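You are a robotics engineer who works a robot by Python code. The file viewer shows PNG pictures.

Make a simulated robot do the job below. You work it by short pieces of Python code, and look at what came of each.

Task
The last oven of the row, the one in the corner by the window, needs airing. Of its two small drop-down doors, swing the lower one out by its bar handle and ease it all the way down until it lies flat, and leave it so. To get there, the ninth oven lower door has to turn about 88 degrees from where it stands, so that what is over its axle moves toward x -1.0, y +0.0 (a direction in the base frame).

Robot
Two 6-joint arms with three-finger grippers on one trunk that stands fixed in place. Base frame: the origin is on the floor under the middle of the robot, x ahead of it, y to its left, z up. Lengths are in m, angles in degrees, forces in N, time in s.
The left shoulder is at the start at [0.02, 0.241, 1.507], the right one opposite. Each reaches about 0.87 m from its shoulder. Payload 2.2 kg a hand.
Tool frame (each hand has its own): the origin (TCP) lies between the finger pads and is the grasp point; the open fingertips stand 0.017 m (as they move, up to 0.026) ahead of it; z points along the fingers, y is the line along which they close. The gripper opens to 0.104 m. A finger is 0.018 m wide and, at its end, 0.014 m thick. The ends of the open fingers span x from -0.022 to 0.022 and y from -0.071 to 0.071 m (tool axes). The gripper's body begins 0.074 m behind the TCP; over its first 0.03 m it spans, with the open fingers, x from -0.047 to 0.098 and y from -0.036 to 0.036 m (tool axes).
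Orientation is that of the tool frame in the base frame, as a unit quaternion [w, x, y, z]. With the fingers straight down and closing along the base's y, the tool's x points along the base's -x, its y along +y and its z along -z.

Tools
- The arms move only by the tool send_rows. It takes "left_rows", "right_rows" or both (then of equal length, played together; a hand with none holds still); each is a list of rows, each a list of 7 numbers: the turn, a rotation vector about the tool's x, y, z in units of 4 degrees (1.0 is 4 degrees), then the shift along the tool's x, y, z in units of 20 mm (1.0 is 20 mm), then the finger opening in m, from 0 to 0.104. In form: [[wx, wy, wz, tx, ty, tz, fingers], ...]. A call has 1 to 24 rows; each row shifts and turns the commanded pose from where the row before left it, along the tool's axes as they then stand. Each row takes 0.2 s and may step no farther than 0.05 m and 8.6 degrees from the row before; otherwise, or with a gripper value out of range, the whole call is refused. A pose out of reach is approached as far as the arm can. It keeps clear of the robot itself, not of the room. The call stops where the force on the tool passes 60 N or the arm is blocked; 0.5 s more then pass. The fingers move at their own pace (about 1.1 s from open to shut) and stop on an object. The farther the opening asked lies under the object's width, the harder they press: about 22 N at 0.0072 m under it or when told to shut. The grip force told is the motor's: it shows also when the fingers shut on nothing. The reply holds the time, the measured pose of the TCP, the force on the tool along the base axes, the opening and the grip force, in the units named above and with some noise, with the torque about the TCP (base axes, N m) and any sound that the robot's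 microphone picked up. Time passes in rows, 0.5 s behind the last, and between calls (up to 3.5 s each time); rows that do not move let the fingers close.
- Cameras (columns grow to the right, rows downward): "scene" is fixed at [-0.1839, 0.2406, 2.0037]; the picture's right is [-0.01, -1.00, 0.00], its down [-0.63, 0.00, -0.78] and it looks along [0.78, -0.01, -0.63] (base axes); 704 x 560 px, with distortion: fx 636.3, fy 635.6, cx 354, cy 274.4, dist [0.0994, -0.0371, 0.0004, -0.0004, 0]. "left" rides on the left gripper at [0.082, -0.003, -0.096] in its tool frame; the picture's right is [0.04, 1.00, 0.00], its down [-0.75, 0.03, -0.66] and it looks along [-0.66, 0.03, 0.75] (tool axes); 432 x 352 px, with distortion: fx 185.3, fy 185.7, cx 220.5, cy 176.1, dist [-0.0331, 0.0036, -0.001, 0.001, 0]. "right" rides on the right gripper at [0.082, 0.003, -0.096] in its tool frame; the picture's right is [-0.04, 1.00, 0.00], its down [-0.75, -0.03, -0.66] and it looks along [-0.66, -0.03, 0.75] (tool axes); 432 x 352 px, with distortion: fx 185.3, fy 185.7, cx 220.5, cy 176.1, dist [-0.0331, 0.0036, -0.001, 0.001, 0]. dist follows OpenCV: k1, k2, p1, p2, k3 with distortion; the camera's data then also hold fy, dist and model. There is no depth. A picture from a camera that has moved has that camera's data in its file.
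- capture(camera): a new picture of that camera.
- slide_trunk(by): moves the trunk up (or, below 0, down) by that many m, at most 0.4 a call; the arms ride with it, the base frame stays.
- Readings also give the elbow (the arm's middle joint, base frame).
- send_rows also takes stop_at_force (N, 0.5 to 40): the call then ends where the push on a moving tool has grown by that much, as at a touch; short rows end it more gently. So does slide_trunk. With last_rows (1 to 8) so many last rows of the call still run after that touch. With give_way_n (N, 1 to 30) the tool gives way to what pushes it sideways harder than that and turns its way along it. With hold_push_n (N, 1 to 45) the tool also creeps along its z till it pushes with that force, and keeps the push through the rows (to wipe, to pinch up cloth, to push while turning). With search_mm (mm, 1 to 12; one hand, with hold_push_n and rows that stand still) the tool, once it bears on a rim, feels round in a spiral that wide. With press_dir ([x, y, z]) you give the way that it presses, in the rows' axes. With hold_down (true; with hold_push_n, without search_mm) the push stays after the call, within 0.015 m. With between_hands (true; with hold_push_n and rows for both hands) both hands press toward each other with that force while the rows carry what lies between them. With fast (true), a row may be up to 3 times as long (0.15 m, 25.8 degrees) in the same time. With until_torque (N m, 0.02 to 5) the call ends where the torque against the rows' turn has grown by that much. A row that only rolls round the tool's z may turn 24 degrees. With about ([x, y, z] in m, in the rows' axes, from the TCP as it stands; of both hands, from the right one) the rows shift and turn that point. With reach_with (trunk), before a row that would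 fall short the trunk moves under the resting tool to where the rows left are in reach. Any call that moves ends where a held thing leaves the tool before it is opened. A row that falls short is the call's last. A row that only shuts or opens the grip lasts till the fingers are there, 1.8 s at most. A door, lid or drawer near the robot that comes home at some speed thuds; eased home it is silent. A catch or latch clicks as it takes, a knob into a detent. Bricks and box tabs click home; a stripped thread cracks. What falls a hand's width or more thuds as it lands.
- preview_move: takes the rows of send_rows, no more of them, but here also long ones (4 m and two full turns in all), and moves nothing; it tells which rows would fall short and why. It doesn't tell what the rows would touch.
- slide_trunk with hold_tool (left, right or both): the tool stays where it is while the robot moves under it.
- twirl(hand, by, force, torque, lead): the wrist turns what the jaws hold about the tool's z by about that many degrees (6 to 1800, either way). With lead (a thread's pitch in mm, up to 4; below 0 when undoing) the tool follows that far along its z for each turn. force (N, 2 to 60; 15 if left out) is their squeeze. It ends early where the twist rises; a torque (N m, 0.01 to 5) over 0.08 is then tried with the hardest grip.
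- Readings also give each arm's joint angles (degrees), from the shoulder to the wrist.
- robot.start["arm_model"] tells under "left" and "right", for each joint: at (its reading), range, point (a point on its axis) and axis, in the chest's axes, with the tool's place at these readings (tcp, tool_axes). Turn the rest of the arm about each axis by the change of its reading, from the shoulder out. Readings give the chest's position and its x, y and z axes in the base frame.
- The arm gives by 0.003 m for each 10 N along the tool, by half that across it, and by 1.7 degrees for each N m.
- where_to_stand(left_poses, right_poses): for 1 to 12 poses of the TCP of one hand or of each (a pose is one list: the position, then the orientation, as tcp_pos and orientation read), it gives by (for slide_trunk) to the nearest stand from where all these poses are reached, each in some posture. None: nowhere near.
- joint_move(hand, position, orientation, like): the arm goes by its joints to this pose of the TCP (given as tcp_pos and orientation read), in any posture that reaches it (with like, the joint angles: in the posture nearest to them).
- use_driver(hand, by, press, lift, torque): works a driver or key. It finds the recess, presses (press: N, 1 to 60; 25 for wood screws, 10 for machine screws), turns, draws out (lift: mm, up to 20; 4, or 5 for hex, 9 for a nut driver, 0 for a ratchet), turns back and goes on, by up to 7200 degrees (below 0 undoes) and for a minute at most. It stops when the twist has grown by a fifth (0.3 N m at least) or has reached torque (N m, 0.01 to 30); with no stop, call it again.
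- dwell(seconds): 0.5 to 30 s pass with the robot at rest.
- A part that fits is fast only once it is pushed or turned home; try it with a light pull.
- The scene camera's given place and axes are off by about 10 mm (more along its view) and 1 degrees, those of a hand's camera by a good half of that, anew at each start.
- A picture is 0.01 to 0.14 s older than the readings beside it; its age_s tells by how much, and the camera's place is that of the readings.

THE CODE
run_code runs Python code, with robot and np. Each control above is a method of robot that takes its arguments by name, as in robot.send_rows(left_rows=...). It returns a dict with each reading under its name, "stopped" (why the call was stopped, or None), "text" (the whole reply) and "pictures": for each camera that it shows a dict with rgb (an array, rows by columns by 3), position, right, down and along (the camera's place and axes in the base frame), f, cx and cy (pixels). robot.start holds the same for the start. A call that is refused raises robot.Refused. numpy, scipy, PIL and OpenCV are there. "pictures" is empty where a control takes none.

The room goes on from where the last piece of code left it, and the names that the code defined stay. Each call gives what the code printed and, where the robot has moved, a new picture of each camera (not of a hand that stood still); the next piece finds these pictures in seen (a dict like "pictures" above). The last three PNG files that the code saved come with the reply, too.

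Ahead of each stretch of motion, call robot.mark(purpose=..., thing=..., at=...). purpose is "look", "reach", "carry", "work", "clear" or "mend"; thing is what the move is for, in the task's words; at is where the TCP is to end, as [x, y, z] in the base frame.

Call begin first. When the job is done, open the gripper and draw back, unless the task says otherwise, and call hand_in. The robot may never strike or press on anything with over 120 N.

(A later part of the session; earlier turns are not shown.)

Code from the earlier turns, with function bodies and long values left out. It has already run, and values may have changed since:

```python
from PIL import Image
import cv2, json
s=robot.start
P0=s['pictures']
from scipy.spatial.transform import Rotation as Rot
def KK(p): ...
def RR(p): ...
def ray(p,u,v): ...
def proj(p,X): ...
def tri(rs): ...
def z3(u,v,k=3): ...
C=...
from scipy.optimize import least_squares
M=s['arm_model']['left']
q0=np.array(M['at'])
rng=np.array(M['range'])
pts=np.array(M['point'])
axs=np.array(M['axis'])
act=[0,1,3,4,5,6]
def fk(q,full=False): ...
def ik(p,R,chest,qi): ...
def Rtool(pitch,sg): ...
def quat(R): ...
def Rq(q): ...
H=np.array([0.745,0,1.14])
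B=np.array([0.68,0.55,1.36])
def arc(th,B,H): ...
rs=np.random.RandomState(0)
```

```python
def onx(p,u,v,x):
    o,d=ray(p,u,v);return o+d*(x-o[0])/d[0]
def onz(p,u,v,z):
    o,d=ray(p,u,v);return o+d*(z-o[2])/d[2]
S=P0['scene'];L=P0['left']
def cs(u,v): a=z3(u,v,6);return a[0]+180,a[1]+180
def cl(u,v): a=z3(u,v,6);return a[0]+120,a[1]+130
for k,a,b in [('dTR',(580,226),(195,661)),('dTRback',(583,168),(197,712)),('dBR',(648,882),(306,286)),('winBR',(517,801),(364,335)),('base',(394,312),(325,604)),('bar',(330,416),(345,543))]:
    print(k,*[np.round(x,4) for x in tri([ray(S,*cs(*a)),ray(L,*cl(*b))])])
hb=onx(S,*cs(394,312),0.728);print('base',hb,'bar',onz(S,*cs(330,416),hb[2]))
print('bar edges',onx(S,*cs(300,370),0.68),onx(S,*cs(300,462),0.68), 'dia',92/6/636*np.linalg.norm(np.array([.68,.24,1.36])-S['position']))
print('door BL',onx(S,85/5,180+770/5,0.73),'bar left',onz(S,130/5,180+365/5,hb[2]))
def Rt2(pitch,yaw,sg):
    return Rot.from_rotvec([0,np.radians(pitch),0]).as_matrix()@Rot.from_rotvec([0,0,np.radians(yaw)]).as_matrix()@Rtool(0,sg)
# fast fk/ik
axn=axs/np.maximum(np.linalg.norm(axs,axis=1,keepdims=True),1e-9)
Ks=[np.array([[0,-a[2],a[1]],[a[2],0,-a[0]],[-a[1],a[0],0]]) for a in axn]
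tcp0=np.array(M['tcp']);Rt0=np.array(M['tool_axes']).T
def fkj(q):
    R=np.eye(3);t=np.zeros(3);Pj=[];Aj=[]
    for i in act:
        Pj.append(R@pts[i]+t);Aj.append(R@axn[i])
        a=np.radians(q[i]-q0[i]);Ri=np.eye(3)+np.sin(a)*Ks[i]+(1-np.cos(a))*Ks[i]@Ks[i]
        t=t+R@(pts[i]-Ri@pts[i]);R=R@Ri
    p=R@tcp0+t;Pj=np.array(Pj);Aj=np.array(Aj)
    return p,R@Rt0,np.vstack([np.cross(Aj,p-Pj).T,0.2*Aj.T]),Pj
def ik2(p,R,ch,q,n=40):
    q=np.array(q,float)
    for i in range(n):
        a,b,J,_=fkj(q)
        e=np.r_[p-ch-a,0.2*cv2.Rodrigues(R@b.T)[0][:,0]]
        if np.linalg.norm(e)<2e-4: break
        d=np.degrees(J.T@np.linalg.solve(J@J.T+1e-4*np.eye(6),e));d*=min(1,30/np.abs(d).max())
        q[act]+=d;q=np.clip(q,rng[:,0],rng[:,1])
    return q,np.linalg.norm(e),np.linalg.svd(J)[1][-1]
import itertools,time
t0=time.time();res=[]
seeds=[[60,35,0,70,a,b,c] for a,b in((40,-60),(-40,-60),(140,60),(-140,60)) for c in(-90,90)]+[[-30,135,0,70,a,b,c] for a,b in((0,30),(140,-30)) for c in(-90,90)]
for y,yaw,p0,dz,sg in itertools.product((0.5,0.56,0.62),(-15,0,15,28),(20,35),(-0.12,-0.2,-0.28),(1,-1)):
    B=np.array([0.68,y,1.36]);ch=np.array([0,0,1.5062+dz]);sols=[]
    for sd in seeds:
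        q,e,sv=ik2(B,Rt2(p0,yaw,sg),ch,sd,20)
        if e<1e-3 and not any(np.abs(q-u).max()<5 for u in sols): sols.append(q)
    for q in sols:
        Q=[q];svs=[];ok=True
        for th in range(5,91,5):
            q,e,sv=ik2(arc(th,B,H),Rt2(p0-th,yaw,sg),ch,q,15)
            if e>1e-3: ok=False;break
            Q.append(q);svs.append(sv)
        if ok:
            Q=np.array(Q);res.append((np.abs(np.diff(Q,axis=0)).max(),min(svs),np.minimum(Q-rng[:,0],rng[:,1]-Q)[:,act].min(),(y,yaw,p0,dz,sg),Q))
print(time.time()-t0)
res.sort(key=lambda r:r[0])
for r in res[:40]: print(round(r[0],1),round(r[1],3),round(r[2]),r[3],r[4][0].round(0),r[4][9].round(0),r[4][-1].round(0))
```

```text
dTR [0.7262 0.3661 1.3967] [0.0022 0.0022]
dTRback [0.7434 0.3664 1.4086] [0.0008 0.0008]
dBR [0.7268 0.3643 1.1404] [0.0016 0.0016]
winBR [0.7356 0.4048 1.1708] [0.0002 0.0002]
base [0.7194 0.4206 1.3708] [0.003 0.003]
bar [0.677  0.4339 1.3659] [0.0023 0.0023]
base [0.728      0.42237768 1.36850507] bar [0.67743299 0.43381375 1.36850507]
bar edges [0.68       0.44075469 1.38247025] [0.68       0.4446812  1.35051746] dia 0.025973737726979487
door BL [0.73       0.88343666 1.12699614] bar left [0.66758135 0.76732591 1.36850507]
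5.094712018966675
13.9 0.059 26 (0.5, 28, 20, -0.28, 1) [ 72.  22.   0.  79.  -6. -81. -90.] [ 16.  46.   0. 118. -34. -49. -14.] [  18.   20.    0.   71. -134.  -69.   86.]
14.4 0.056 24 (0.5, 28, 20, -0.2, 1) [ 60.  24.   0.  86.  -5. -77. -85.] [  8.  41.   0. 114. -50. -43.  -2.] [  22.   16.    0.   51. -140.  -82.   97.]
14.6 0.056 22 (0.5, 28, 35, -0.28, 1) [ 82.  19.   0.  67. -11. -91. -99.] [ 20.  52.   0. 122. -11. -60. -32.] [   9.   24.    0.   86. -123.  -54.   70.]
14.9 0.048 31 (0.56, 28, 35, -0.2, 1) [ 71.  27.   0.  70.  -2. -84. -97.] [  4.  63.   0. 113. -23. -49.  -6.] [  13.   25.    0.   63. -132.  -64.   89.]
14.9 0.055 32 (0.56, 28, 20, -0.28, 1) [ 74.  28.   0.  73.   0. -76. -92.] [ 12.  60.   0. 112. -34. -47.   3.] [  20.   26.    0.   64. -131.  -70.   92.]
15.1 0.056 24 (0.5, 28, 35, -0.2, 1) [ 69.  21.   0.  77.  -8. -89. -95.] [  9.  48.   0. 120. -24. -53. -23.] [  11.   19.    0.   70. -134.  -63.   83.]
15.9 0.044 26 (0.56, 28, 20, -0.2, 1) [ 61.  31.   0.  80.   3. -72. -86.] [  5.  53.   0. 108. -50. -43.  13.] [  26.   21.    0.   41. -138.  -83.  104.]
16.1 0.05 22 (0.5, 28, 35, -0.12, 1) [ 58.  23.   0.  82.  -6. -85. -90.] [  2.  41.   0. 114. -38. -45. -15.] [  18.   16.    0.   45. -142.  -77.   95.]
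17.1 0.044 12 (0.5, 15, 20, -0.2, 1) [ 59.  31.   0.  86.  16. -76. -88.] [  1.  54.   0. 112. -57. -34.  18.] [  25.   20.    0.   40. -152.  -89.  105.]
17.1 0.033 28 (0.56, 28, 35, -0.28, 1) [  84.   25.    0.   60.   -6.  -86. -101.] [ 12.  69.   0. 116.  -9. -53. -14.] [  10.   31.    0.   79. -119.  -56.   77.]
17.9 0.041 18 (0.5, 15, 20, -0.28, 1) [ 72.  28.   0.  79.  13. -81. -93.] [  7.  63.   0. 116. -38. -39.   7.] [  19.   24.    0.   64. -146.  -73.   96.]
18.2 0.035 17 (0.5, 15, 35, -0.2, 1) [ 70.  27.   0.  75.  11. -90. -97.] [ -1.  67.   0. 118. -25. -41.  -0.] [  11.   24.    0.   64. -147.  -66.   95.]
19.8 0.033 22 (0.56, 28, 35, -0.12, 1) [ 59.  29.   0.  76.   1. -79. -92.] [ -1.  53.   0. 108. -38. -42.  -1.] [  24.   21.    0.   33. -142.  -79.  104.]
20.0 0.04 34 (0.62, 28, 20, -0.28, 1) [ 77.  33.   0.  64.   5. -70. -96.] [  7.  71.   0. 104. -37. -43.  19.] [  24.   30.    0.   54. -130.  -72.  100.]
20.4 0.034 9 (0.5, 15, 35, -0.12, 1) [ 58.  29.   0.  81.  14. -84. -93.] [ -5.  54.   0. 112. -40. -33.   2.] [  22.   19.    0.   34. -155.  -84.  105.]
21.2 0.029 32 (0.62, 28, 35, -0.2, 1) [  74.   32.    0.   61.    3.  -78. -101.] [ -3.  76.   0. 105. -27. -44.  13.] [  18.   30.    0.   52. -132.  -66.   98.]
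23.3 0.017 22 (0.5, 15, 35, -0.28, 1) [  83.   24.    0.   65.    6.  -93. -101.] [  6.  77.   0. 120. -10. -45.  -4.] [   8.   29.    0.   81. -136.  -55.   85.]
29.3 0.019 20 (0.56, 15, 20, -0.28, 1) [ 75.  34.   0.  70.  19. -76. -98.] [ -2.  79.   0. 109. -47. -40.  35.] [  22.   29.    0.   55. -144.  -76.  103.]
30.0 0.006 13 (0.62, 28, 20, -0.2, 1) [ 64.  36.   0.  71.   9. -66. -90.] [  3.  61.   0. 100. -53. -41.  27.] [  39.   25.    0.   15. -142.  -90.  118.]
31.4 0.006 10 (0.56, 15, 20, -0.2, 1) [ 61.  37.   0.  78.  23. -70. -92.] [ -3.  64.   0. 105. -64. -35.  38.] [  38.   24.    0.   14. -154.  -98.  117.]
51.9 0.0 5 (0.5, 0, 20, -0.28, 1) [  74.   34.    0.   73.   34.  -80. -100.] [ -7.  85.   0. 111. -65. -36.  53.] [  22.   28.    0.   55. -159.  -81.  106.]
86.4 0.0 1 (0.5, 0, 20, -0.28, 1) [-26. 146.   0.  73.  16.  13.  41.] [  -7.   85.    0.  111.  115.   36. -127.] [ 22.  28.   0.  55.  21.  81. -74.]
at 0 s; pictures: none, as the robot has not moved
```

```python
B=np.array([0.677,0.525,1.366]);H=np.array([0.745,0,1.14]);PIT,YAW,DZ=20,21,-0.27
Rg=Rt2(PIT,YAW,1);ch=np.array([0,0,1.5062+DZ])
q,e,sv=ik2(B,Rg,ch,[72,25,0,79,5,-81,-90]);qg=q.copy()
for th in range(0,91,5):
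    q,e,sv=ik2(arc(th,B,H),Rt2(PIT-th,YAW,1),ch,q)
    if th%15==0:print(th,q.round(0),round(e,4),round(sv,3),(fkj(q)[3][[2,4]]+ch).round(2).tolist())
Re=Rt2(PIT-90,YAW,1)
print('back',ik2(arc(90,B,H)-0.06*Re[:,2],Re,ch,q))
for back in (0.10,0.14):
    pre=B-back*Rg[:,2];qp,e,sv=ik2(pre,Rg,ch,qg);print(back,pre,qp.round(0),e)
    a0=fkj(q0)[0]+ch
    for f in np.linspace(0,1,11):
        p,R,_,J=fkj(q0+(qp-q0)*f);p=p+ch;u=(pre-a0)/np.linalg.norm(pre-a0);tt=np.clip((p-a0)@u,0,np.linalg.norm(pre-a0))
        print('  ',round(f,1),p.round(3),R[:,2].round(2),'wrist',(J[4]+ch).round(2),'dev',round(np.linalg.norm(p-a0-tt*u),3))
print(robot.where_to_stand(left_poses=[list(arc(th,B,H))+quat(Rt2(PIT-th,YAW,1)) for th in range(0,91,10)])['text'])
```

```text
0 [ 72.  28.   0.  78.   7. -80. -92.] 0.0 0.105 [[0.32, 0.4, 1.17], [0.49, 0.45, 1.43]]
15 [ 51.  41.   0. 100.  15. -69. -73.] 0.0001 0.088 [[0.24, 0.47, 1.1], [0.42, 0.45, 1.36]]
30 [ 27.  57.   0. 113.   2. -50. -38.] 0.0002 0.059 [[0.13, 0.53, 1.08], [0.38, 0.45, 1.27]]
45 [  6.  63.   0. 116. -38. -44.   9.] 0.0001 0.046 [[0.07, 0.55, 1.09], [0.36, 0.45, 1.17]]
60 [  1.  50.   0. 108. -79. -44.  39.] 0.0 0.058 [[0.05, 0.5, 1.02], [0.36, 0.45, 1.07]]
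75 [   6.   35.    0.   91. -118.  -52.   71.] 0.0001 0.066 [[0.08, 0.44, 0.96], [0.4, 0.45, 0.97]]
90 [  18.   24.    0.   63. -139.  -74.   95.] 0.0001 0.068 [[0.15, 0.38, 0.95], [0.45, 0.45, 0.89]]
back (array([  16.14771515,   20.37235275,    0.        ,   58.29561895,
       -142.65305473,  -80.60844964,   97.77430161]), np.float64(8.230003412078609e-05), np.float64(0.06532882136911031))
0.1 [0.58927214 0.48916321 1.39793033] [ 70.  32.   0.  98.  11. -98. -88.] 2.239745951456608e-06
   0.0 [0.344 0.535 1.29 ] [ 0.  0. -1.] wrist [0.34 0.53 1.5 ] dev 0.0
   0.1 [0.345 0.574 1.272] [ 0.1   0.04 -0.99] wrist [0.32 0.57 1.48] dev 0.043
   0.2 [0.356 0.603 1.252] [ 0.21  0.08 -0.98] wrist [0.31 0.59 1.46] dev 0.079
   0.3 [0.378 0.622 1.236] [ 0.31  0.11 -0.94] wrist [0.31 0.6  1.44] dev 0.108
   0.4 [0.408 0.63  1.225] [ 0.42  0.15 -0.9 ] wrist [0.32 0.6  1.41] dev 0.131
   0.5 [0.444 0.628 1.224] [ 0.52  0.19 -0.83] wrist [0.33 0.59 1.4 ] dev 0.144
   0.6 [0.483 0.616 1.235] [ 0.62  0.22 -0.75] wrist [0.35 0.57 1.39] dev 0.144
   0.7 [0.521 0.595 1.258] [ 0.71  0.26 -0.66] wrist [0.37 0.54 1.4 ] dev 0.131
   0.8 [0.554 0.566 1.295] [ 0.78  0.29 -0.55] wrist [0.39 0.5  1.41] dev 0.102
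   0.9 [0.578 0.53  1.342] [ 0.84  0.33 -0.44] wrist [0.4  0.46 1.43] dev 0.058
   1.0 [0.589 0.489 1.398] [ 0.88  0.36 -0.32] wrist [0.4  0.41 1.47] dev 0.0
0.14 [0.55418099 0.47482849 1.41070246] [  70.   33.    0.  105.   12. -105.  -87.] 1.0396278556950469e-05
   0.0 [0.344 0.535 1.29 ] [ 0.  0. -1.] wrist [0.34 0.53 1.5 ] dev 0.0
   0.1 [0.342 0.57  1.271] [ 0.09  0.04 -1.  ] wrist [0.32 0.56 1.48] dev 0.041
   0.2 [0.351 0.596 1.251] [ 0.18  0.08 -0.98] wrist [0.31 0.58 1.46] dev 0.073
   0.3 [0.37  0.612 1.235] [ 0.28  0.12 -0.95] wrist [0.31 0.59 1.44] dev 0.098
   0.4 [0.398 0.617 1.226] [ 0.39  0.16 -0.91] wrist [0.32 0.58 1.42] dev 0.118
   0.5 [0.433 0.612 1.227] [ 0.49  0.2  -0.85] wrist [0.33 0.57 1.41] dev 0.131
   0.6 [0.469 0.598 1.241] [ 0.6   0.23 -0.77] wrist [0.34 0.55 1.4 ] dev 0.133
   0.7 [0.504 0.577 1.268] [ 0.69  0.27 -0.67] wrist [0.36 0.52 1.41] dev 0.122
   0.8 [0.532 0.548 1.306] [ 0.77  0.3  -0.56] wrist [0.37 0.48 1.43] dev 0.096
   0.9 [0.549 0.513 1.355] [ 0.83  0.33 -0.44] wrist [0.37 0.44 1.45] dev 0.055
   1.0 [0.554 0.475 1.411] [ 0.88  0.36 -0.32] wrist [0.37 0.4  1.48] dev 0.0
by: -0.3
at 0 s; pictures: scene
```

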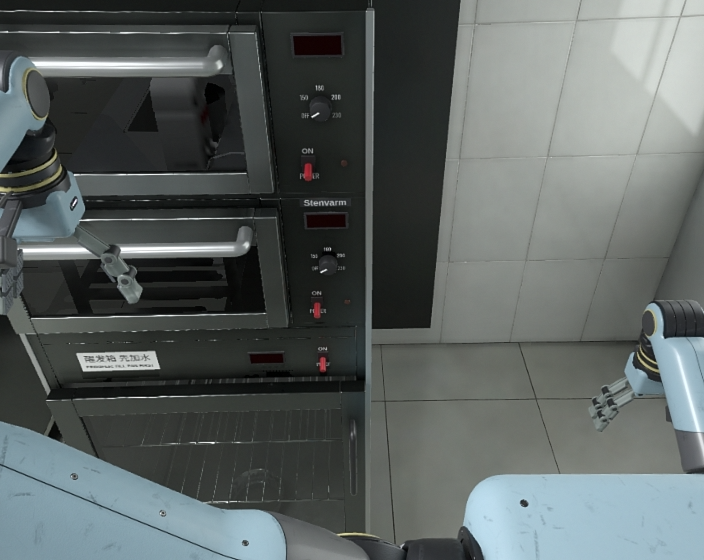

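```python
ch=np.array([0,0,1.5062-0.3]);q=qg.copy()
for th in range(0,91,5):
    q,e,sv=ik2(arc(th,B,H),Rt2(PIT-th,YAW,1),ch,q)
    if th%15==0:print(th,q.round(0),round(e,4),round(sv,3))
robot.mark(purpose='reach',thing="bar handle of the last oven's lower door",at=[0.346,0.534,1.26])
r=robot.slide_trunk(by=-0.3);print(r['text'])
```

```text
0 [ 77.  27.   0.  74.   6. -81. -94.] 0.0 0.104
15 [ 57.  39.   0.  98.  15. -72. -77.] 0.0001 0.09
30 [ 32.  56.   0. 112.   7. -52. -44.] 0.0002 0.063
45 [  9.  66.   0. 117. -32. -45.   5.] 0.0001 0.041
60 [  3.  53.   0. 111. -72. -45.  35.] 0.0 0.06
75 [   6.   37.    0.   95. -112.  -50.   66.] 0.0 0.064
90 [  17.   26.    0.   70. -137.  -69.   92.] 0.0001 0.071
t: 4.2
left_tcp_pos: [0.346, 0.5364, 1.2594]
left_orientation: [0.0, 0.001, 1.0, 0.0]
left_ft_force: [0.5, 0.0, 0.5]
left_wrist_torque: [-0.01, 0.0, 0.0]
left_width: 0.1041
left_finger_force: 0.1
left_joint angles: [12.3, 125.9, 0.0, 91.9, 126.2, -98.0, 1.5]
left_elbow: [0.0361, 0.5188, 1.4095]
right_tcp_pos: [0.511, -0.2409, 0.7951]
right_orientation: [-0.019, 0.0, 1.0, -0.001]
right_ft_force: [-0.5, -0.3, 1.1]
right_wrist_torque: [-0.03, 0.03, -0.02]
right_width: 0.1039
right_finger_force: 0.1
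right_joint angles: [29.5, -0.1, 0.0, 86.5, -0.1, -115.0, 0.0]
right_elbow: [0.2132, -0.2449, 0.9125]
trunk travel left (down, up): [-0.399, 0.343]
chest position: [0.0157, 0.001, 1.2076]
chest axes: [[0.9984, 0.0, -0.056], [0.0, 1.0, -0.0002], [0.056, 0.0002, 0.9984]]
at 4 s; pictures: scene, right, left
```

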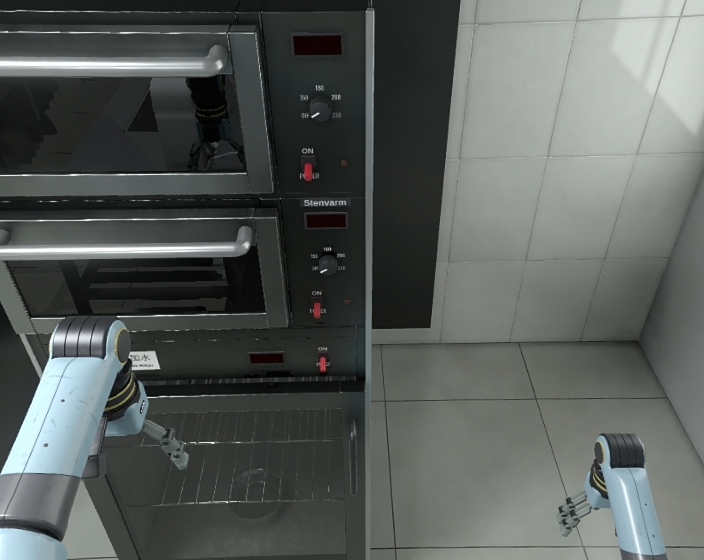

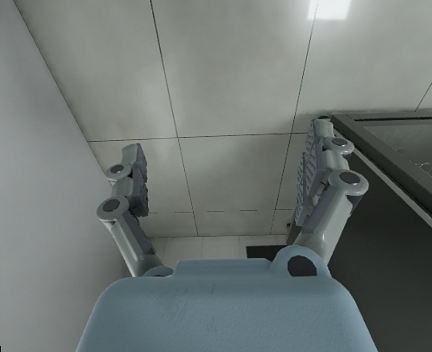

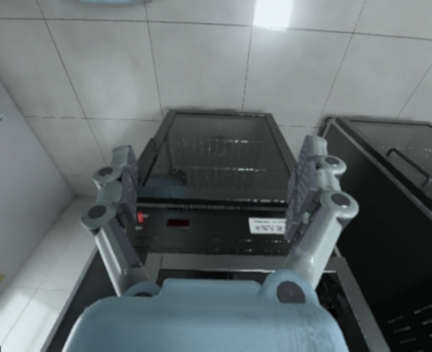

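```python
P1=dict(seen)
chp=np.array(r['chest position']);chR=np.array(r['chest axes']).T
def ikb(p,R,q): return ik2(chR.T@(p-chp),chR.T@R,np.zeros(3),q)
def fkb(q):
    p,R,_,J=fkj(np.array(q));return chR@p+chp,chR@R,J@chR.T+chp
print(fkb(r['left_joint angles'])[0])
q=qg.copy();ok=True
for th in range(0,91,5):
    q,e,sv=ikb(arc(th,B,H),Rt2(PIT-th,YAW,1),q);ok&=e<1e-3
    if th%15==0:print(th,q.round(0),round(e,4),round(sv,3))
pre=B-0.10*Rg[:,2];qp,e,sv=ikb(pre,Rg,qg);print(pre,qp,e)
qc=np.array(r['left_joint angles'])
path=np.array([fkb(qc+(qp-qc)*f)[0] for f in np.linspace(0,1,11)]);print(path.round(3))
assert ok and path[:,0].max()<0.61
robot.mark(purpose='reach',thing="bar handle of the last oven's lower door",at=[float(x) for x in pre])
try:
    r=robot.joint_move(hand='left',position=[float(x) for x in pre],orientation=[float(x) for x in quat(Rg)],like=[float(x) for x in qp]);print(r['text'])
except robot.Refused as ex: print('refused',ex)
```

```text
[0.3450887  0.53583908 1.25991104]
0 [ 79.  28.   0.  79.   7. -84. -93.] 0.0001 0.103
15 [ 58.  42.   0. 101.  17. -73. -75.] 0.0001 0.085
30 [ 32.  62.   0. 115.   7. -53. -37.] 0.0 0.05
45 [  5.  77.   0. 120. -34. -52.  17.] 0.0001 0.022
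60 [  1.  58.   0. 114. -70. -50.  36.] 0.0 0.061
75 [   6.   39.    0.   98. -109.  -52.   65.] 0.0 0.066
90 [  17.   27.    0.   74. -134.  -69.   90.] 0.0001 0.074
[0.58927214 0.48916321 1.39793033] [  77.55113193   31.03695099    0.           97.50089951   10.16109659
 -101.45579167  -90.24470708] 9.685414611262687e-06
[[0.345 0.536 1.26 ]
 [0.35  0.572 1.244]
 [0.365 0.599 1.228]
 [0.389 0.617 1.216]
 [0.421 0.625 1.21 ]
 [0.457 0.622 1.213]
 [0.495 0.611 1.228]
 [0.531 0.591 1.255]
 [0.561 0.563 1.294]
 [0.581 0.529 1.342]
 [0.589 0.489 1.398]]
refused it found no way there; nothing moved
at 4 s; pictures: scene
```

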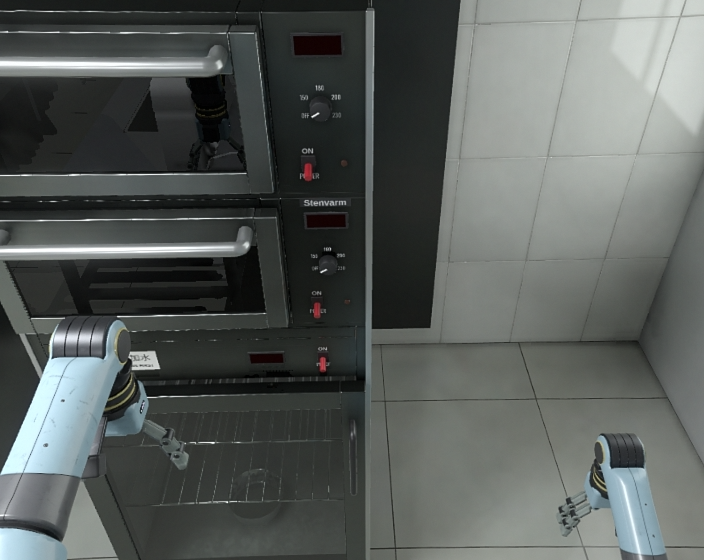

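```python
for y,yaw in((0.525,21),(0.51,22),(0.5,22),(0.49,20)):
  Bq=np.array([0.677,y,1.366])
  for pit in (15,20,25):
    q=qg.copy();Q=[];svs=[]
    for th in range(0,91,3):
        q,e,sv=ikb(arc(th,Bq,H),Rt2(pit-th,yaw,1),q);Q.append(q);svs.append(sv)
    out=[]
    for back in (0.07,0.1,0.13):
        R_=Rt2(pit,yaw,1);pre=Bq-back*R_[:,2];qp,e,sv=ikb(pre,R_,qg)
        path=np.array([fkb(qc+(qp-qc)*f)[0] for f in np.linspace(0,1,21)])
        out.append((back,round(path[0,2]-path[:,2].min(),4),round(qp[5])))
    print(y,yaw,pit,'sv',round(min(svs),3),'step',np.abs(np.diff(Q,axis=0)).max().round(1),'j2max',np.array(Q)[:,1].max().round(),out)
```

```text
0.525 21 15 sv 0.034 step 11.2 j2max 70.0 [(0.07, np.float64(0.0535), -91), (0.1, np.float64(0.0539), -97), (0.13, np.float64(0.0534), -102)]
0.525 21 20 sv 0.023 step 12.5 j2max 76.0 [(0.07, np.float64(0.0505), -96), (0.1, np.float64(0.0501), -101), (0.13, np.float64(0.0493), -107)]
0.525 21 25 sv 0.0 step 16.6 j2max 90.0 [(0.07, np.float64(0.0478), -100), (0.1, np.float64(0.0466), -105), (0.13, np.float64(0.0454), -111)]
0.51 22 15 sv 0.043 step 9.7 j2max 63.0 [(0.07, np.float64(0.0601), -93), (0.1, np.float64(0.0606), -98), (0.13, np.float64(0.0605), -104)]
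0.51 22 20 sv 0.035 step 10.3 j2max 68.0 [(0.07, np.float64(0.0569), -98), (0.1, np.float64(0.0566), -103), (0.13, np.float64(0.056), -108)]
0.51 22 25 sv 0.025 step 11.3 j2max 73.0 [(0.07, np.float64(0.0541), -102), (0.1, np.float64(0.0529), -107), (0.13, np.float64(0.0518), -112)]
0.5 22 15 sv 0.047 step 9.1 j2max 60.0 [(0.07, np.float64(0.0636), -94), (0.1, np.float64(0.064), -99), (0.13, np.float64(0.0639), -105)]
0.5 22 20 sv 0.039 step 9.4 j2max 64.0 [(0.07, np.float64(0.0603), -98), (0.1, np.float64(0.0599), -104), (0.13, np.float64(0.0592), -109)]
0.5 22 25 sv 0.031 step 10.2 j2max 69.0 [(0.07, np.float64(0.0573), -102), (0.1, np.float64(0.056), -107), (0.13, np.float64(0.0549), -113)]
0.49 20 15 sv 0.045 step 9.2 j2max 60.0 [(0.07, np.float64(0.0639), -94), (0.1, np.float64(0.0639), -100), (0.13, np.float64(0.0634), -105)]
0.49 20 20 sv 0.038 step 9.6 j2max 64.0 [(0.07, np.float64(0.0606), -99), (0.1, np.float64(0.0598), -104), (0.13, np.float64(0.0587), -110)]
0.49 20 25 sv 0.03 step 10.4 j2max 69.0 [(0.07, np.float64(0.0576), -103), (0.1, np.float64(0.0559), -108), (0.13, np.float64(0.0544), -113)]
at 4 s; pictures: none, as the robot has not moved
```

```python
pre=np.array([0.585,0.515,1.398]);Rp=Rt2(20,21,1);qp,e,sv=ikb(pre,Rp,qg)
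path=np.array([fkb(qc+(qp-qc)*f)[0] for f in np.linspace(0,1,21)]);print(qp,e,path[0,2]-path[:,2].min(),path[:,0].max())
assert path[:,0].max()<0.61
robot.mark(purpose='reach',thing="bar handle of the last oven's lower door",at=[float(x) for x in pre])
try:
    r=robot.joint_move(hand='left',position=[float(x) for x in pre],orientation=[float(x) for x in quat(Rp)],like=[float(x) for x in qp]);print(r['text'])
except robot.Refused as ex: print('refused',ex)
```

```text
[ 77.28972093  35.25125841   0.          95.81898426  14.37148079
 -99.46509088 -90.02800056] 1.3037520331738382e-05 0.04159650357742106 0.5849648393208426
t: 6.5
left_tcp_pos: [0.5854, 0.5151, 1.3984]
left_orientation: [0.294, 0.496, 0.644, 0.503]
left_ft_force: [0.0, -0.2, -0.6]
left_wrist_torque: [-0.05, 0.0, -0.01]
left_width: 0.1041
left_finger_force: 0.1
left_joint angles: [-0.1, 144.7, 0.0, 95.5, 81.0, -27.0, -27.9]
left_elbow: [0.0825, 0.4383, 1.4868]
right_tcp_pos: [0.5094, -0.2411, 0.7953]
right_orientation: [-0.019, 0.0, 1.0, 0.0]
right_ft_force: [0.3, 0.0, 0.6]
right_wrist_torque: [-0.02, -0.01, -0.02]
right_width: 0.1039
right_finger_force: 0.0
right_joint angles: [29.5, 0.0, 0.0, 86.4, 0.0, -115.0, 0.0]
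right_elbow: [0.2132, -0.2449, 0.9125]
trunk travel left (down, up): [-0.399, 0.343]
chest position: [0.0155, 0.0009, 1.2075]
chest axes: [[0.9984, 0.0, -0.056], [0.0, 1.0, 0.0], [0.056, 0.0, 0.9984]]
at 6 s; pictures: scene, left
```

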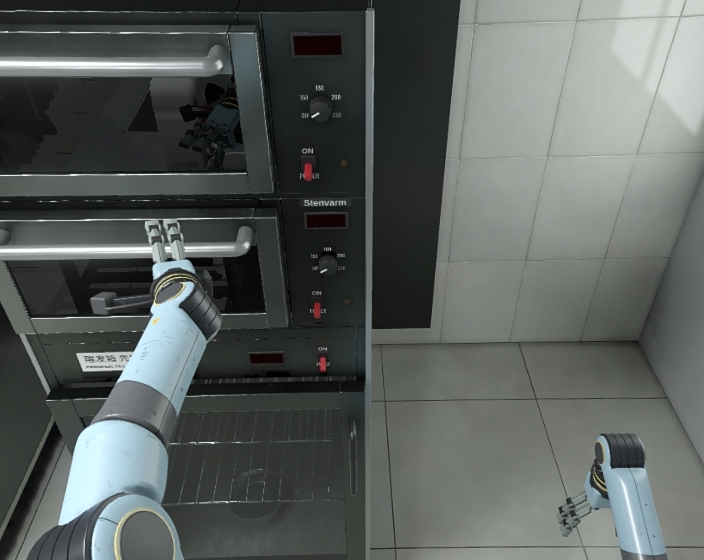

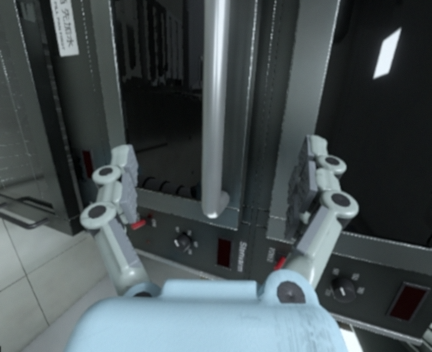

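```python
P2=dict(seen);print({k:v for k,v in P2['left'].items() if k!='rgb'})
Image.fromarray(P2['left']['rgb']).resize((1296,1056),Image.BICUBIC).save('b.png')
Image.fromarray(P2['left']['rgb']).crop((120,130,340,290)).resize((1320,960),Image.BICUBIC).save('a.png')
Image.fromarray(P1['left']['rgb']).resize((1296,1056),Image.BICUBIC).save('c.png')
qc=np.array(r['left_joint angles'])
for f in np.linspace(0,1,11):
    p,R,J=fkb(qc+(qp-qc)*f);print(round(f,1),p.round(3),R[:,2].round(2))
res=[]
for y,yaw,p0,p1,dz in itertools.product((0.54,0.58,0.62,0.66),(-25,-12,0,12,25),(15,30,40),(-75,-60,-45,-30),(0,-0.1)):
    Bq=np.array([0.677,y,1.366-dz]);Hq=H-np.array([0,0,dz]);sols=[]
    for sd in [qc]+[[-20,140,0,75,a,b,c] for a,b,c in((0,30,50),(140,-30,-90),(-140,-30,170))]:
        q,e,sv=ikb(Bq,Rt2(p0,yaw,1),sd)
        if e<1e-3 and not any(np.abs(q-u).max()<5 for u in sols): sols.append(q)
    for q in sols:
        Q=[q];svs=[];ok=True
        for th in range(5,91,5):
            q,e,sv=ikb(arc(th,Bq,Hq),Rt2(p0+(p1-p0)*th/90,yaw,1),q)
            if e>1e-3: ok=False;break
            Q.append(q);svs.append(sv)
        Q=np.array(Q)
        if len(Q)>2: res.append((-len(Q),np.abs(np.diff(Q,axis=0)).max(),min(svs),(y,yaw,p0,p1,dz),Q))
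res.sort(key=lambda r:r[:2])
for x in res[:30]: print((-x[0]-1)*5,round(x[1],1),round(x[2],3),x[3],x[4][0].round(0),x[4][len(x[4])//2].round(0),x[4][-1].round(0))
```

```text
{'position': array([0.4718, 0.5571, 1.436 ]), 'right': array([0.3304, 0.041 , 0.9429]), 'down': array([-0.3116, -0.9382,  0.1501]), 'along': array([ 0.8909, -0.3435, -0.2972]), 'f': 185.3, 'cx': 220.5, 'cy': 176.1, 'fy': 185.7, 'dist': array([-0.0331,  0.0036, -0.001 ,  0.001 ,  0.    ]), 'model': 'radial', 'age_s': 0.024}
0.0 [0.585 0.516 1.398] [ 0.88  0.36 -0.32]
0.1 [0.547 0.58  1.412] [ 0.86  0.43 -0.28]
0.2 [0.515 0.632 1.41 ] [ 0.84  0.48 -0.25]
0.3 [0.494 0.671 1.396] [ 0.82  0.52 -0.23]
0.4 [0.485 0.694 1.376] [ 0.8   0.55 -0.23]
0.5 [0.488 0.702 1.357] [ 0.8   0.55 -0.24]
0.6 [0.503 0.693 1.342] [ 0.8   0.54 -0.26]
0.7 [0.525 0.669 1.337] [ 0.81  0.52 -0.28]
0.8 [0.55  0.631 1.345] [ 0.83  0.48 -0.3 ]
0.9 [0.572 0.578 1.365] [ 0.85  0.42 -0.31]
1.0 [0.585 0.515 1.398] [ 0.88  0.36 -0.32]
65 20.4 0.01 (0.58, -25, 15, -75, 0) [-48. 139.   0.  23.  47.  67.  21.] [ -8. 100.   0.  79.  48.  46. -41.] [-62. 120.   0.  67. 101. 110. -77.]
65 26.7 0.02 (0.58, 25, 15, -75, 0) [-21. 147.   0.  75.  67. -17. -10.] [ -6. 106.   0. 111. -22. -57.  40.] [ -53.  127.    0.  101.  -28. -114.   91.]
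35 17.5 0.022 (0.58, 25, 15, -30, 0) [-21. 147.   0.  75.  67. -17. -10.] [ -7. 129.   0. 100.  22. -34.  20.] [  6. 102.   0. 112.   8. -46.   5.]
35 19.7 0.007 (0.58, -25, 15, -45, 0) [-48. 139.   0.  23.  47.  67.  21.] [-17. 120.   0.  67.  40.  45.  -8.] [ 7. 94.  0. 80. 11. 35. -7.]
35 19.7 0.011 (0.58, -25, 15, -60, 0) [-48. 139.   0.  23.  47.  67.  21.] [-17. 119.   0.  68.  45.  45. -14.] [  1.  96.   0.  80.  29.  38. -25.]
35 20.2 0.011 (0.58, -25, 15, -30, 0) [-48. 139.   0.  23.  47.  67.  21.] [-17. 121.   0.  66.  36.  45.  -2.] [ 7. 97.  0. 80.  3. 35.  4.]
35 20.7 0.019 (0.58, 25, 15, -45, 0) [-21. 147.   0.  75.  67. -17. -10.] [ -7. 128.   0. 101.  15. -37.  26.] [  4. 100.   0. 112.  -3. -48.  14.]
35 23.6 0.008 (0.66, 25, 30, -30, 0) [-33. 146.   0.  46. 143. -30. -93.] [ -8. 127.   0.  83.  62. -21. -27.] [ 17.  93.   0.  98.  33. -38. -33.]
35 23.6 0.008 (0.66, 25, 30, -30, 0) [-33. 146.   0.  46. -36.  30.  87.] [  -8.  127.    0.   83. -118.   21.  153.] [  17.   94.    0.   98. -147.   38.  147.]
35 23.8 0.022 (0.58, 25, 15, -60, 0) [-21. 147.   0.  75.  67. -17. -10.] [ -8. 127.   0. 101.   9. -39.  32.] [ -0. 102.   0. 112. -13. -51.  27.]
35 25.2 0.016 (0.58, -12, 15, -30, -0.1) [-43. 144.   0.  15.  32.  60.  39.] [ -7. 128.   0.  69.  23.  30.  17.] [ 14. 106.   0.  86. -15.  19.  32.]
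35 28.5 0.004 (0.58, -12, 15, -75, -0.1) [-43. 144.   0.  15.  32.  60.  39.] [ -6. 124.   0.  74.  46.  26. -10.] [ 17.  94.   0.  88.  27.  15. -23.]
35 30.0 0.01 (0.58, -12, 15, -45, -0.1) [-43. 144.   0.  15.  32.  60.  39.] [ -6. 127.   0.  71.  30.  28.   9.] [ 17. 100.   0.  87. -11.  16.  21.]
35 34.6 0.005 (0.58, -12, 15, -60, -0.1) [-43. 144.   0.  15.  32.  60.  39.] [ -6. 125.   0.  72.  37.  26.  -1.] [19. 96.  0. 88.  0. 14.  6.]
35 35.1 0.006 (0.62, 25, 15, -75, 0) [-23. 144.   0.  69.  78. -14. -24.] [ -8. 122.   0.  96.   0. -36.  35.] [  3.  93.   0. 105. -24. -45.  29.]
35 36.8 0.012 (0.54, -12, 15, -30, -0.1) [-28. 145.   0.  41.  27.  46.  35.] [ -3. 129.   0.  78.  23.  23.  17.] [ 17. 105.   0.  94. -34.  13.  50.]
35 37.8 0.008 (0.66, 12, 15, -30, -0.1) [-37. 144.   0.  25.   7.  38.  53.] [ -6. 128.   0.  71. -30.   8.  68.] [  15.  105.    0.   88. -119.   14.  133.]
35 39.0 0.009 (0.62, 12, 15, -30, -0.1) [-27. 146.   0.  43.  -4.  28.  60.] [ -3. 130.   0.  79. -80.   7. 119.] [  17.  105.    0.   95. -135.   20.  149.]
35 41.4 0.013 (0.62, 0, 15, -30, -0.1) [-36. 144.   0.  25.  20.  47.  43.] [ -5. 127.   0.  71.   8.  17.  29.] [ 18. 103.   0.  87. -66.  13.  79.]
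35 46.0 0.009 (0.58, 0, 15, -30, -0.1) [-26. 145.   0.  44.  14.  35.  45.] [ -2. 129.   0.  79.  -1.  11.  39.] [ 20. 102.   0.  95. -98.  14. 110.]
35 56.4 0.006 (0.54, -12, 15, -45, -0.1) [-28. 145.   0.  41.  27.  46.  35.] [ -3. 128.   0.  79.  31.  21.   7.] [ 20.  99.   0.  95. -37.  10.  47.]
35 69.1 0.0 (0.58, 0, 15, -45, -0.1) [-26. 145.   0.  44.  14.  35.  45.] [ -1. 127.   0.  81.  16.   8.  21.] [ 29.  90.   0.  96.  70. -18. -69.]
35 73.4 0.008 (0.62, 0, 15, -45, -0.1) [-36. 144.   0.  25.  20.  47.  43.] [ -4. 126.   0.  73.  19.  15.  18.] [ 23.  95.   0.  89. -80.  12.  85.]
35 81.9 0.001 (0.54, -12, 15, -60, -0.1) [-28. 145.   0.  41.  27.  46.  35.] [ -2. 126.   0.  81.  42.  20.  -5.] [ 23.  92.   0.  96. -37.   8.  40.]
35 95.7 0.004 (0.66, 12, 15, -45, -0.1) [-37. 144.   0.  25.   7.  38.  53.] [ -5. 127.   0.  73. -25.   4.  63.] [  18.  100.    0.   89. -141.   13.  150.]
30 11.6 0.021 (0.54, -25, 15, -60, 0) [-35. 139.   0.  44.  42.  55.  16.] [-17. 125.   0.  72.  45.  40. -10.] [ -0. 102.   0.  86.  35.  32. -25.]
30 11.7 0.02 (0.54, -25, 15, -45, 0) [-35. 139.   0.  44.  42.  55.  16.] [-17. 125.   0.  71.  42.  41.  -5.] [  1. 103.   0.  86.  24.  30. -12.]
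30 12.2 0.025 (0.54, -25, 15, -75, 0) [-35. 139.   0.  44.  42.  55.  16.] [-17. 124.   0.  73.  49.  41. -15.] [ -4. 103.   0.  86.  47.  36. -38.]
30 13.3 0.022 (0.54, -25, 15, -30, 0) [-35. 139.   0.  44.  42.  55.  16.] [-17. 126.   0.  70.  38.  41.  -0.] [  2. 105.   0.  85.  15.  30.  -0.]
30 14.5 0.008 (0.62, -12, 15, -75, 0) [-38. 137.   0.  36.  36.  49.  21.] [-16. 121.   0.  68.  47.  32. -14.] [  4.  95.   0.  81.  37.  25. -33.]
at 6 s; pictures: b.png, a.png, c.png
```

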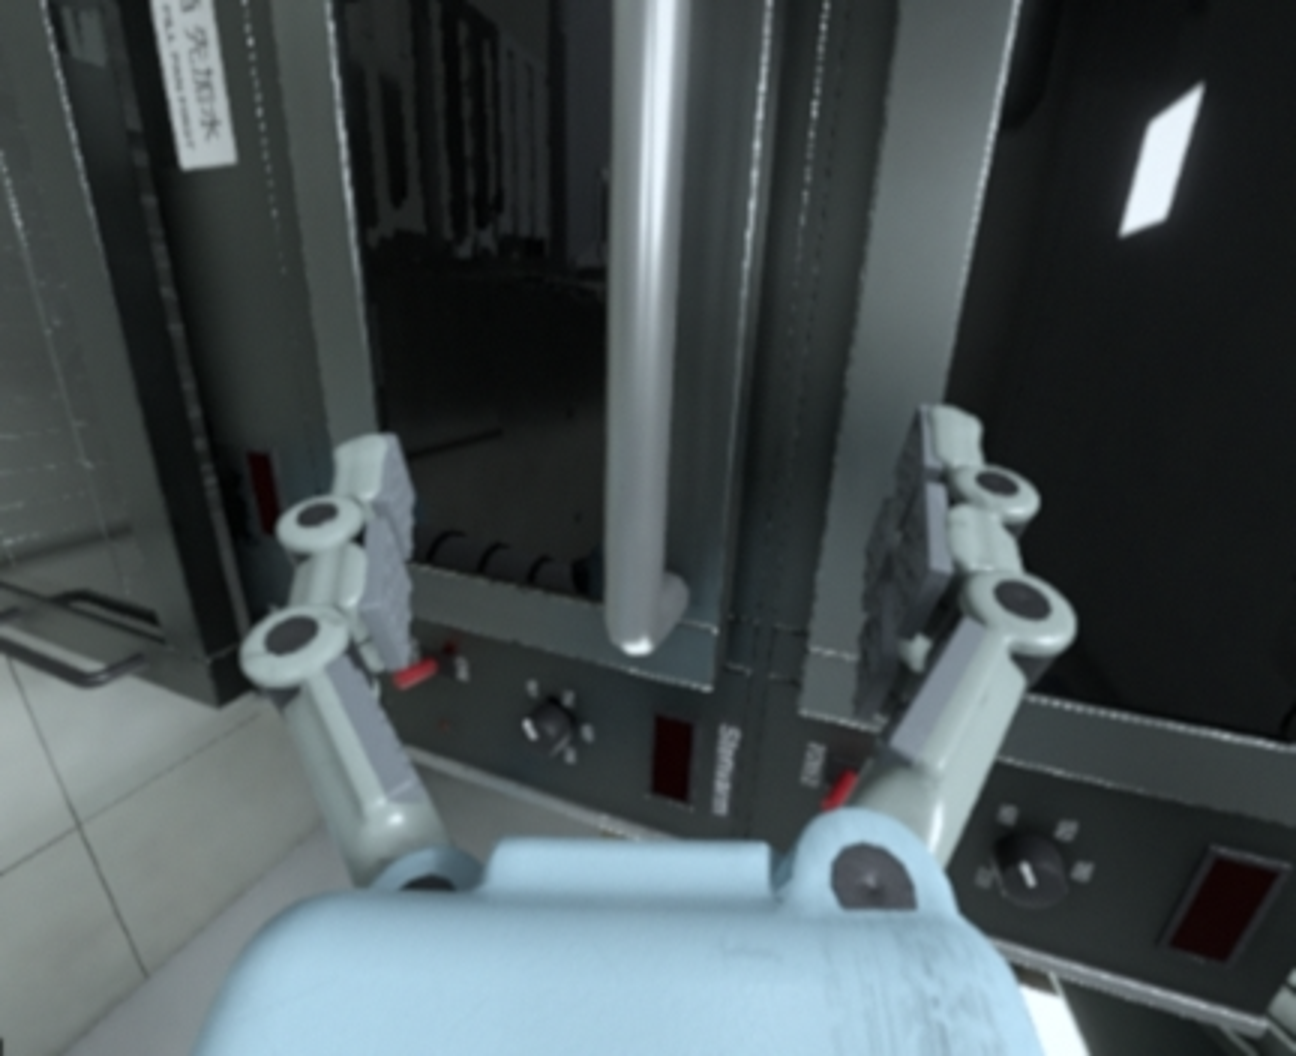

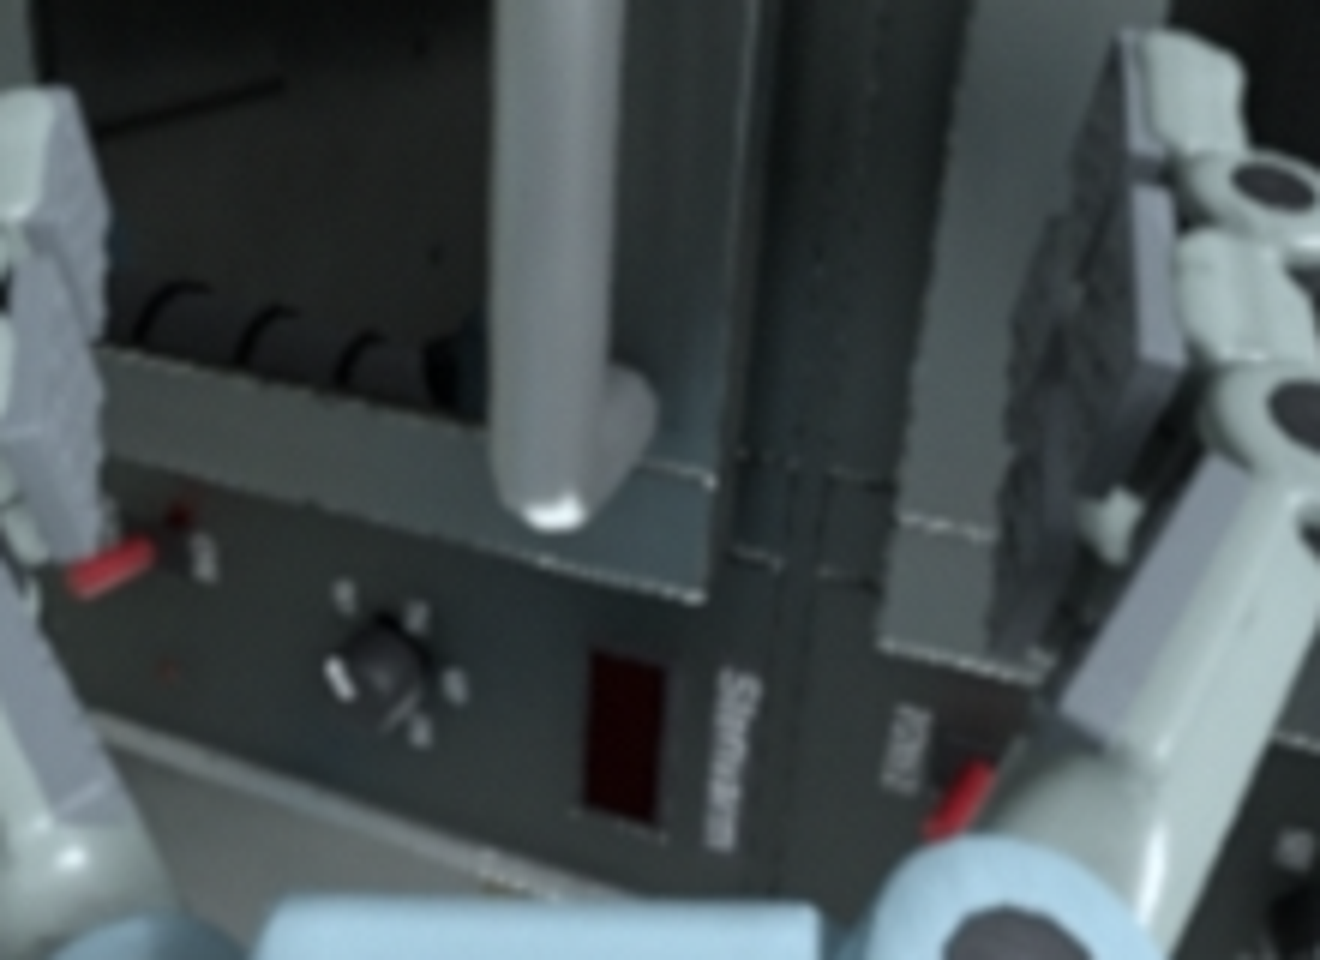

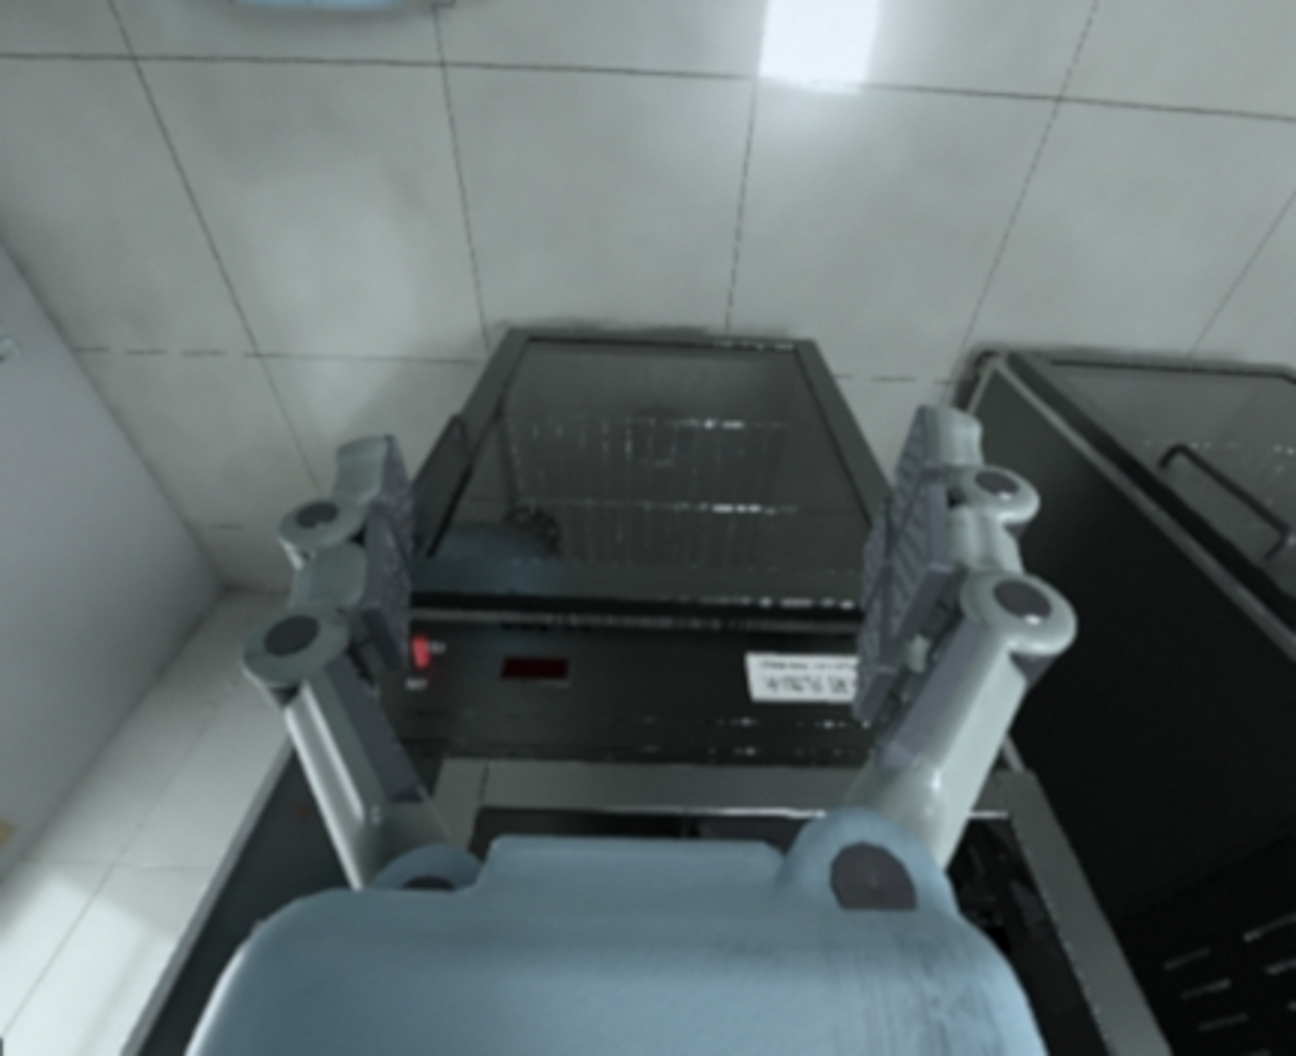

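```python
L2=P2['left'];L1=P1['left']
F={'dTR':[(S,cs(580,226)),(L,cl(195,661)),(L2,cl(704,600))],
'dTRin':[(S,cs(441,228)),(L,cl(277,664)),(L2,cl(713,481))],
'base':[(S,cs(394,312)),(L,cl(325,604)),(L2,cl(612,410))],
'uBR':[(S,cs(563,76)),(L,cl(163,758)),(L2,cl(879,643))],
'disp':[(S,cs(876,246)),(L,cl(82,631)),(L2,cl(624,738))],
'lTR':[(S,z3(466,1053)),(L,cl(734,256)),(L1,z3(752,701)),(L2,z3(237,163))],
'lBR':[(S,z3(482,1106)),(L,cl(728,201)),(L1,z3(746,654)),(L2,z3(183,171))],
'dBR':[(S,cs(648,882)),(L,cl(306,286)),(L1,z3(443,759))],
'winBR':[(S,cs(517,801)),(L,cl(364,335)),(L1,z3(479,807))]}
for k,o in F.items():
    a=tri([ray(p,*uv) for p,uv in o]);b=tri([ray(p,*uv) for p,uv in o[1:]])
    print(k,a[0].round(4),np.round(a[1],4),'hand only',b[0].round(4),np.round(b[1],4))
def plane(p,uv1,uv2):
    o,d1=ray(p,*uv1);_,d2=ray(p,*uv2);n=np.cross(d1,d2);n/=np.linalg.norm(n);return n,n@o
pl2=plane(L2,z3(652,10),z3(636,560));pl0=plane(L,cl(380,543),cl(980,557))
for y in (0.45,0.51,0.6,0.7):
    A=np.array([pl2[0],pl0[0],[0,1,0]]);print(np.linalg.solve(A,[pl2[1],pl0[1],y]).round(4))
g=L2['rgb'].astype(float).mean(2)
for v in (20,80,140,180): print(v,g[v,198:234].round().astype(int))
print(proj(L2,np.array([[0.677,y,1.366] for y in (0.45,0.51,0.6,0.65)])))
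```

```text
dTR [0.7367 0.3643 1.3871] [0.0057 0.003  0.0054] hand only [0.7467 0.3565 1.3809] [0.0018 0.0018]
dTRin [0.7362 0.4032 1.3872] [0.0061 0.004  0.0057] hand only [0.7507 0.3943 1.3794] [0.0014 0.0014]
base [0.7336 0.42   1.3581] [0.0067 0.0036 0.0056] hand only [0.7472 0.4122 1.3486] [0.0011 0.0011]
uBR [0.736  0.3642 1.436 ] [0.0074 0.0038 0.0048] hand only [0.7424 0.3578 1.4315] [0.0002 0.0002]
disp [0.7665 0.2849 1.3573] [0.0065 0.0049 0.0077] hand only [0.7541 0.2926 1.3593] [0.0048 0.0048]
lTR [0.7632 0.6453 1.0444] [0.0019 0.0054 0.0018 0.0034] hand only [0.7651 0.6452 1.043 ] [0.0047 0.0013 0.0043]
lBR [0.7635 0.6454 0.9865] [0.0023 0.0011 0.0019 0.0012] hand only [0.7653 0.6454 0.9835] [0.0013 0.0007 0.0013]
dBR [0.7345 0.3624 1.1299] [0.0048 0.0009 0.0042] hand only [0.7396 0.3588 1.1235] [0.0009 0.0009]
winBR [0.7379 0.4031 1.1669] [0.0026 0.0015 0.004 ] hand only [0.7435 0.4004 1.1623] [0.0022 0.0022]
[0.6971 0.45   1.3483]
[0.6974 0.51   1.3482]
[0.6978 0.6    1.3481]
[0.6983 0.7    1.3479]
20 [ 43  44  44  44  44  53  80 104 113 117 119 121 125 128 131 141 166 199
 215 210 221 237 241 243 237 215 181 154 140 131 121  96  78  74  71  68]
80 [ 35  33  29  31  48  76 100 109 109 108 111 117 126 134 154 189 207 193
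 189 212 228 214 180 151 131 120 115 106  83  60  54  54  54  53  52  52]
140 [ 29  29  30  44  71  98 110 113 111 112 113 115 116 121 124 127 129 132
 133 131 127 122 117 114 103  76  54  48  49  48  47  46  45  45  47  46]
180 [ 28  27  36  63  93 105 110 109 111 114 117 118 120 121 122 125 124 124
 125 121 119 115 106  77  51  40  42  41  42  42  44  45  44  46  44  44]
[[218.50249191 196.19488801]
 [220.38887964 150.54113049]
 [224.01848161  64.44786725]
 [226.56337352   5.45331973]]
at 6 s; pictures: none, as the robot has not moved
```

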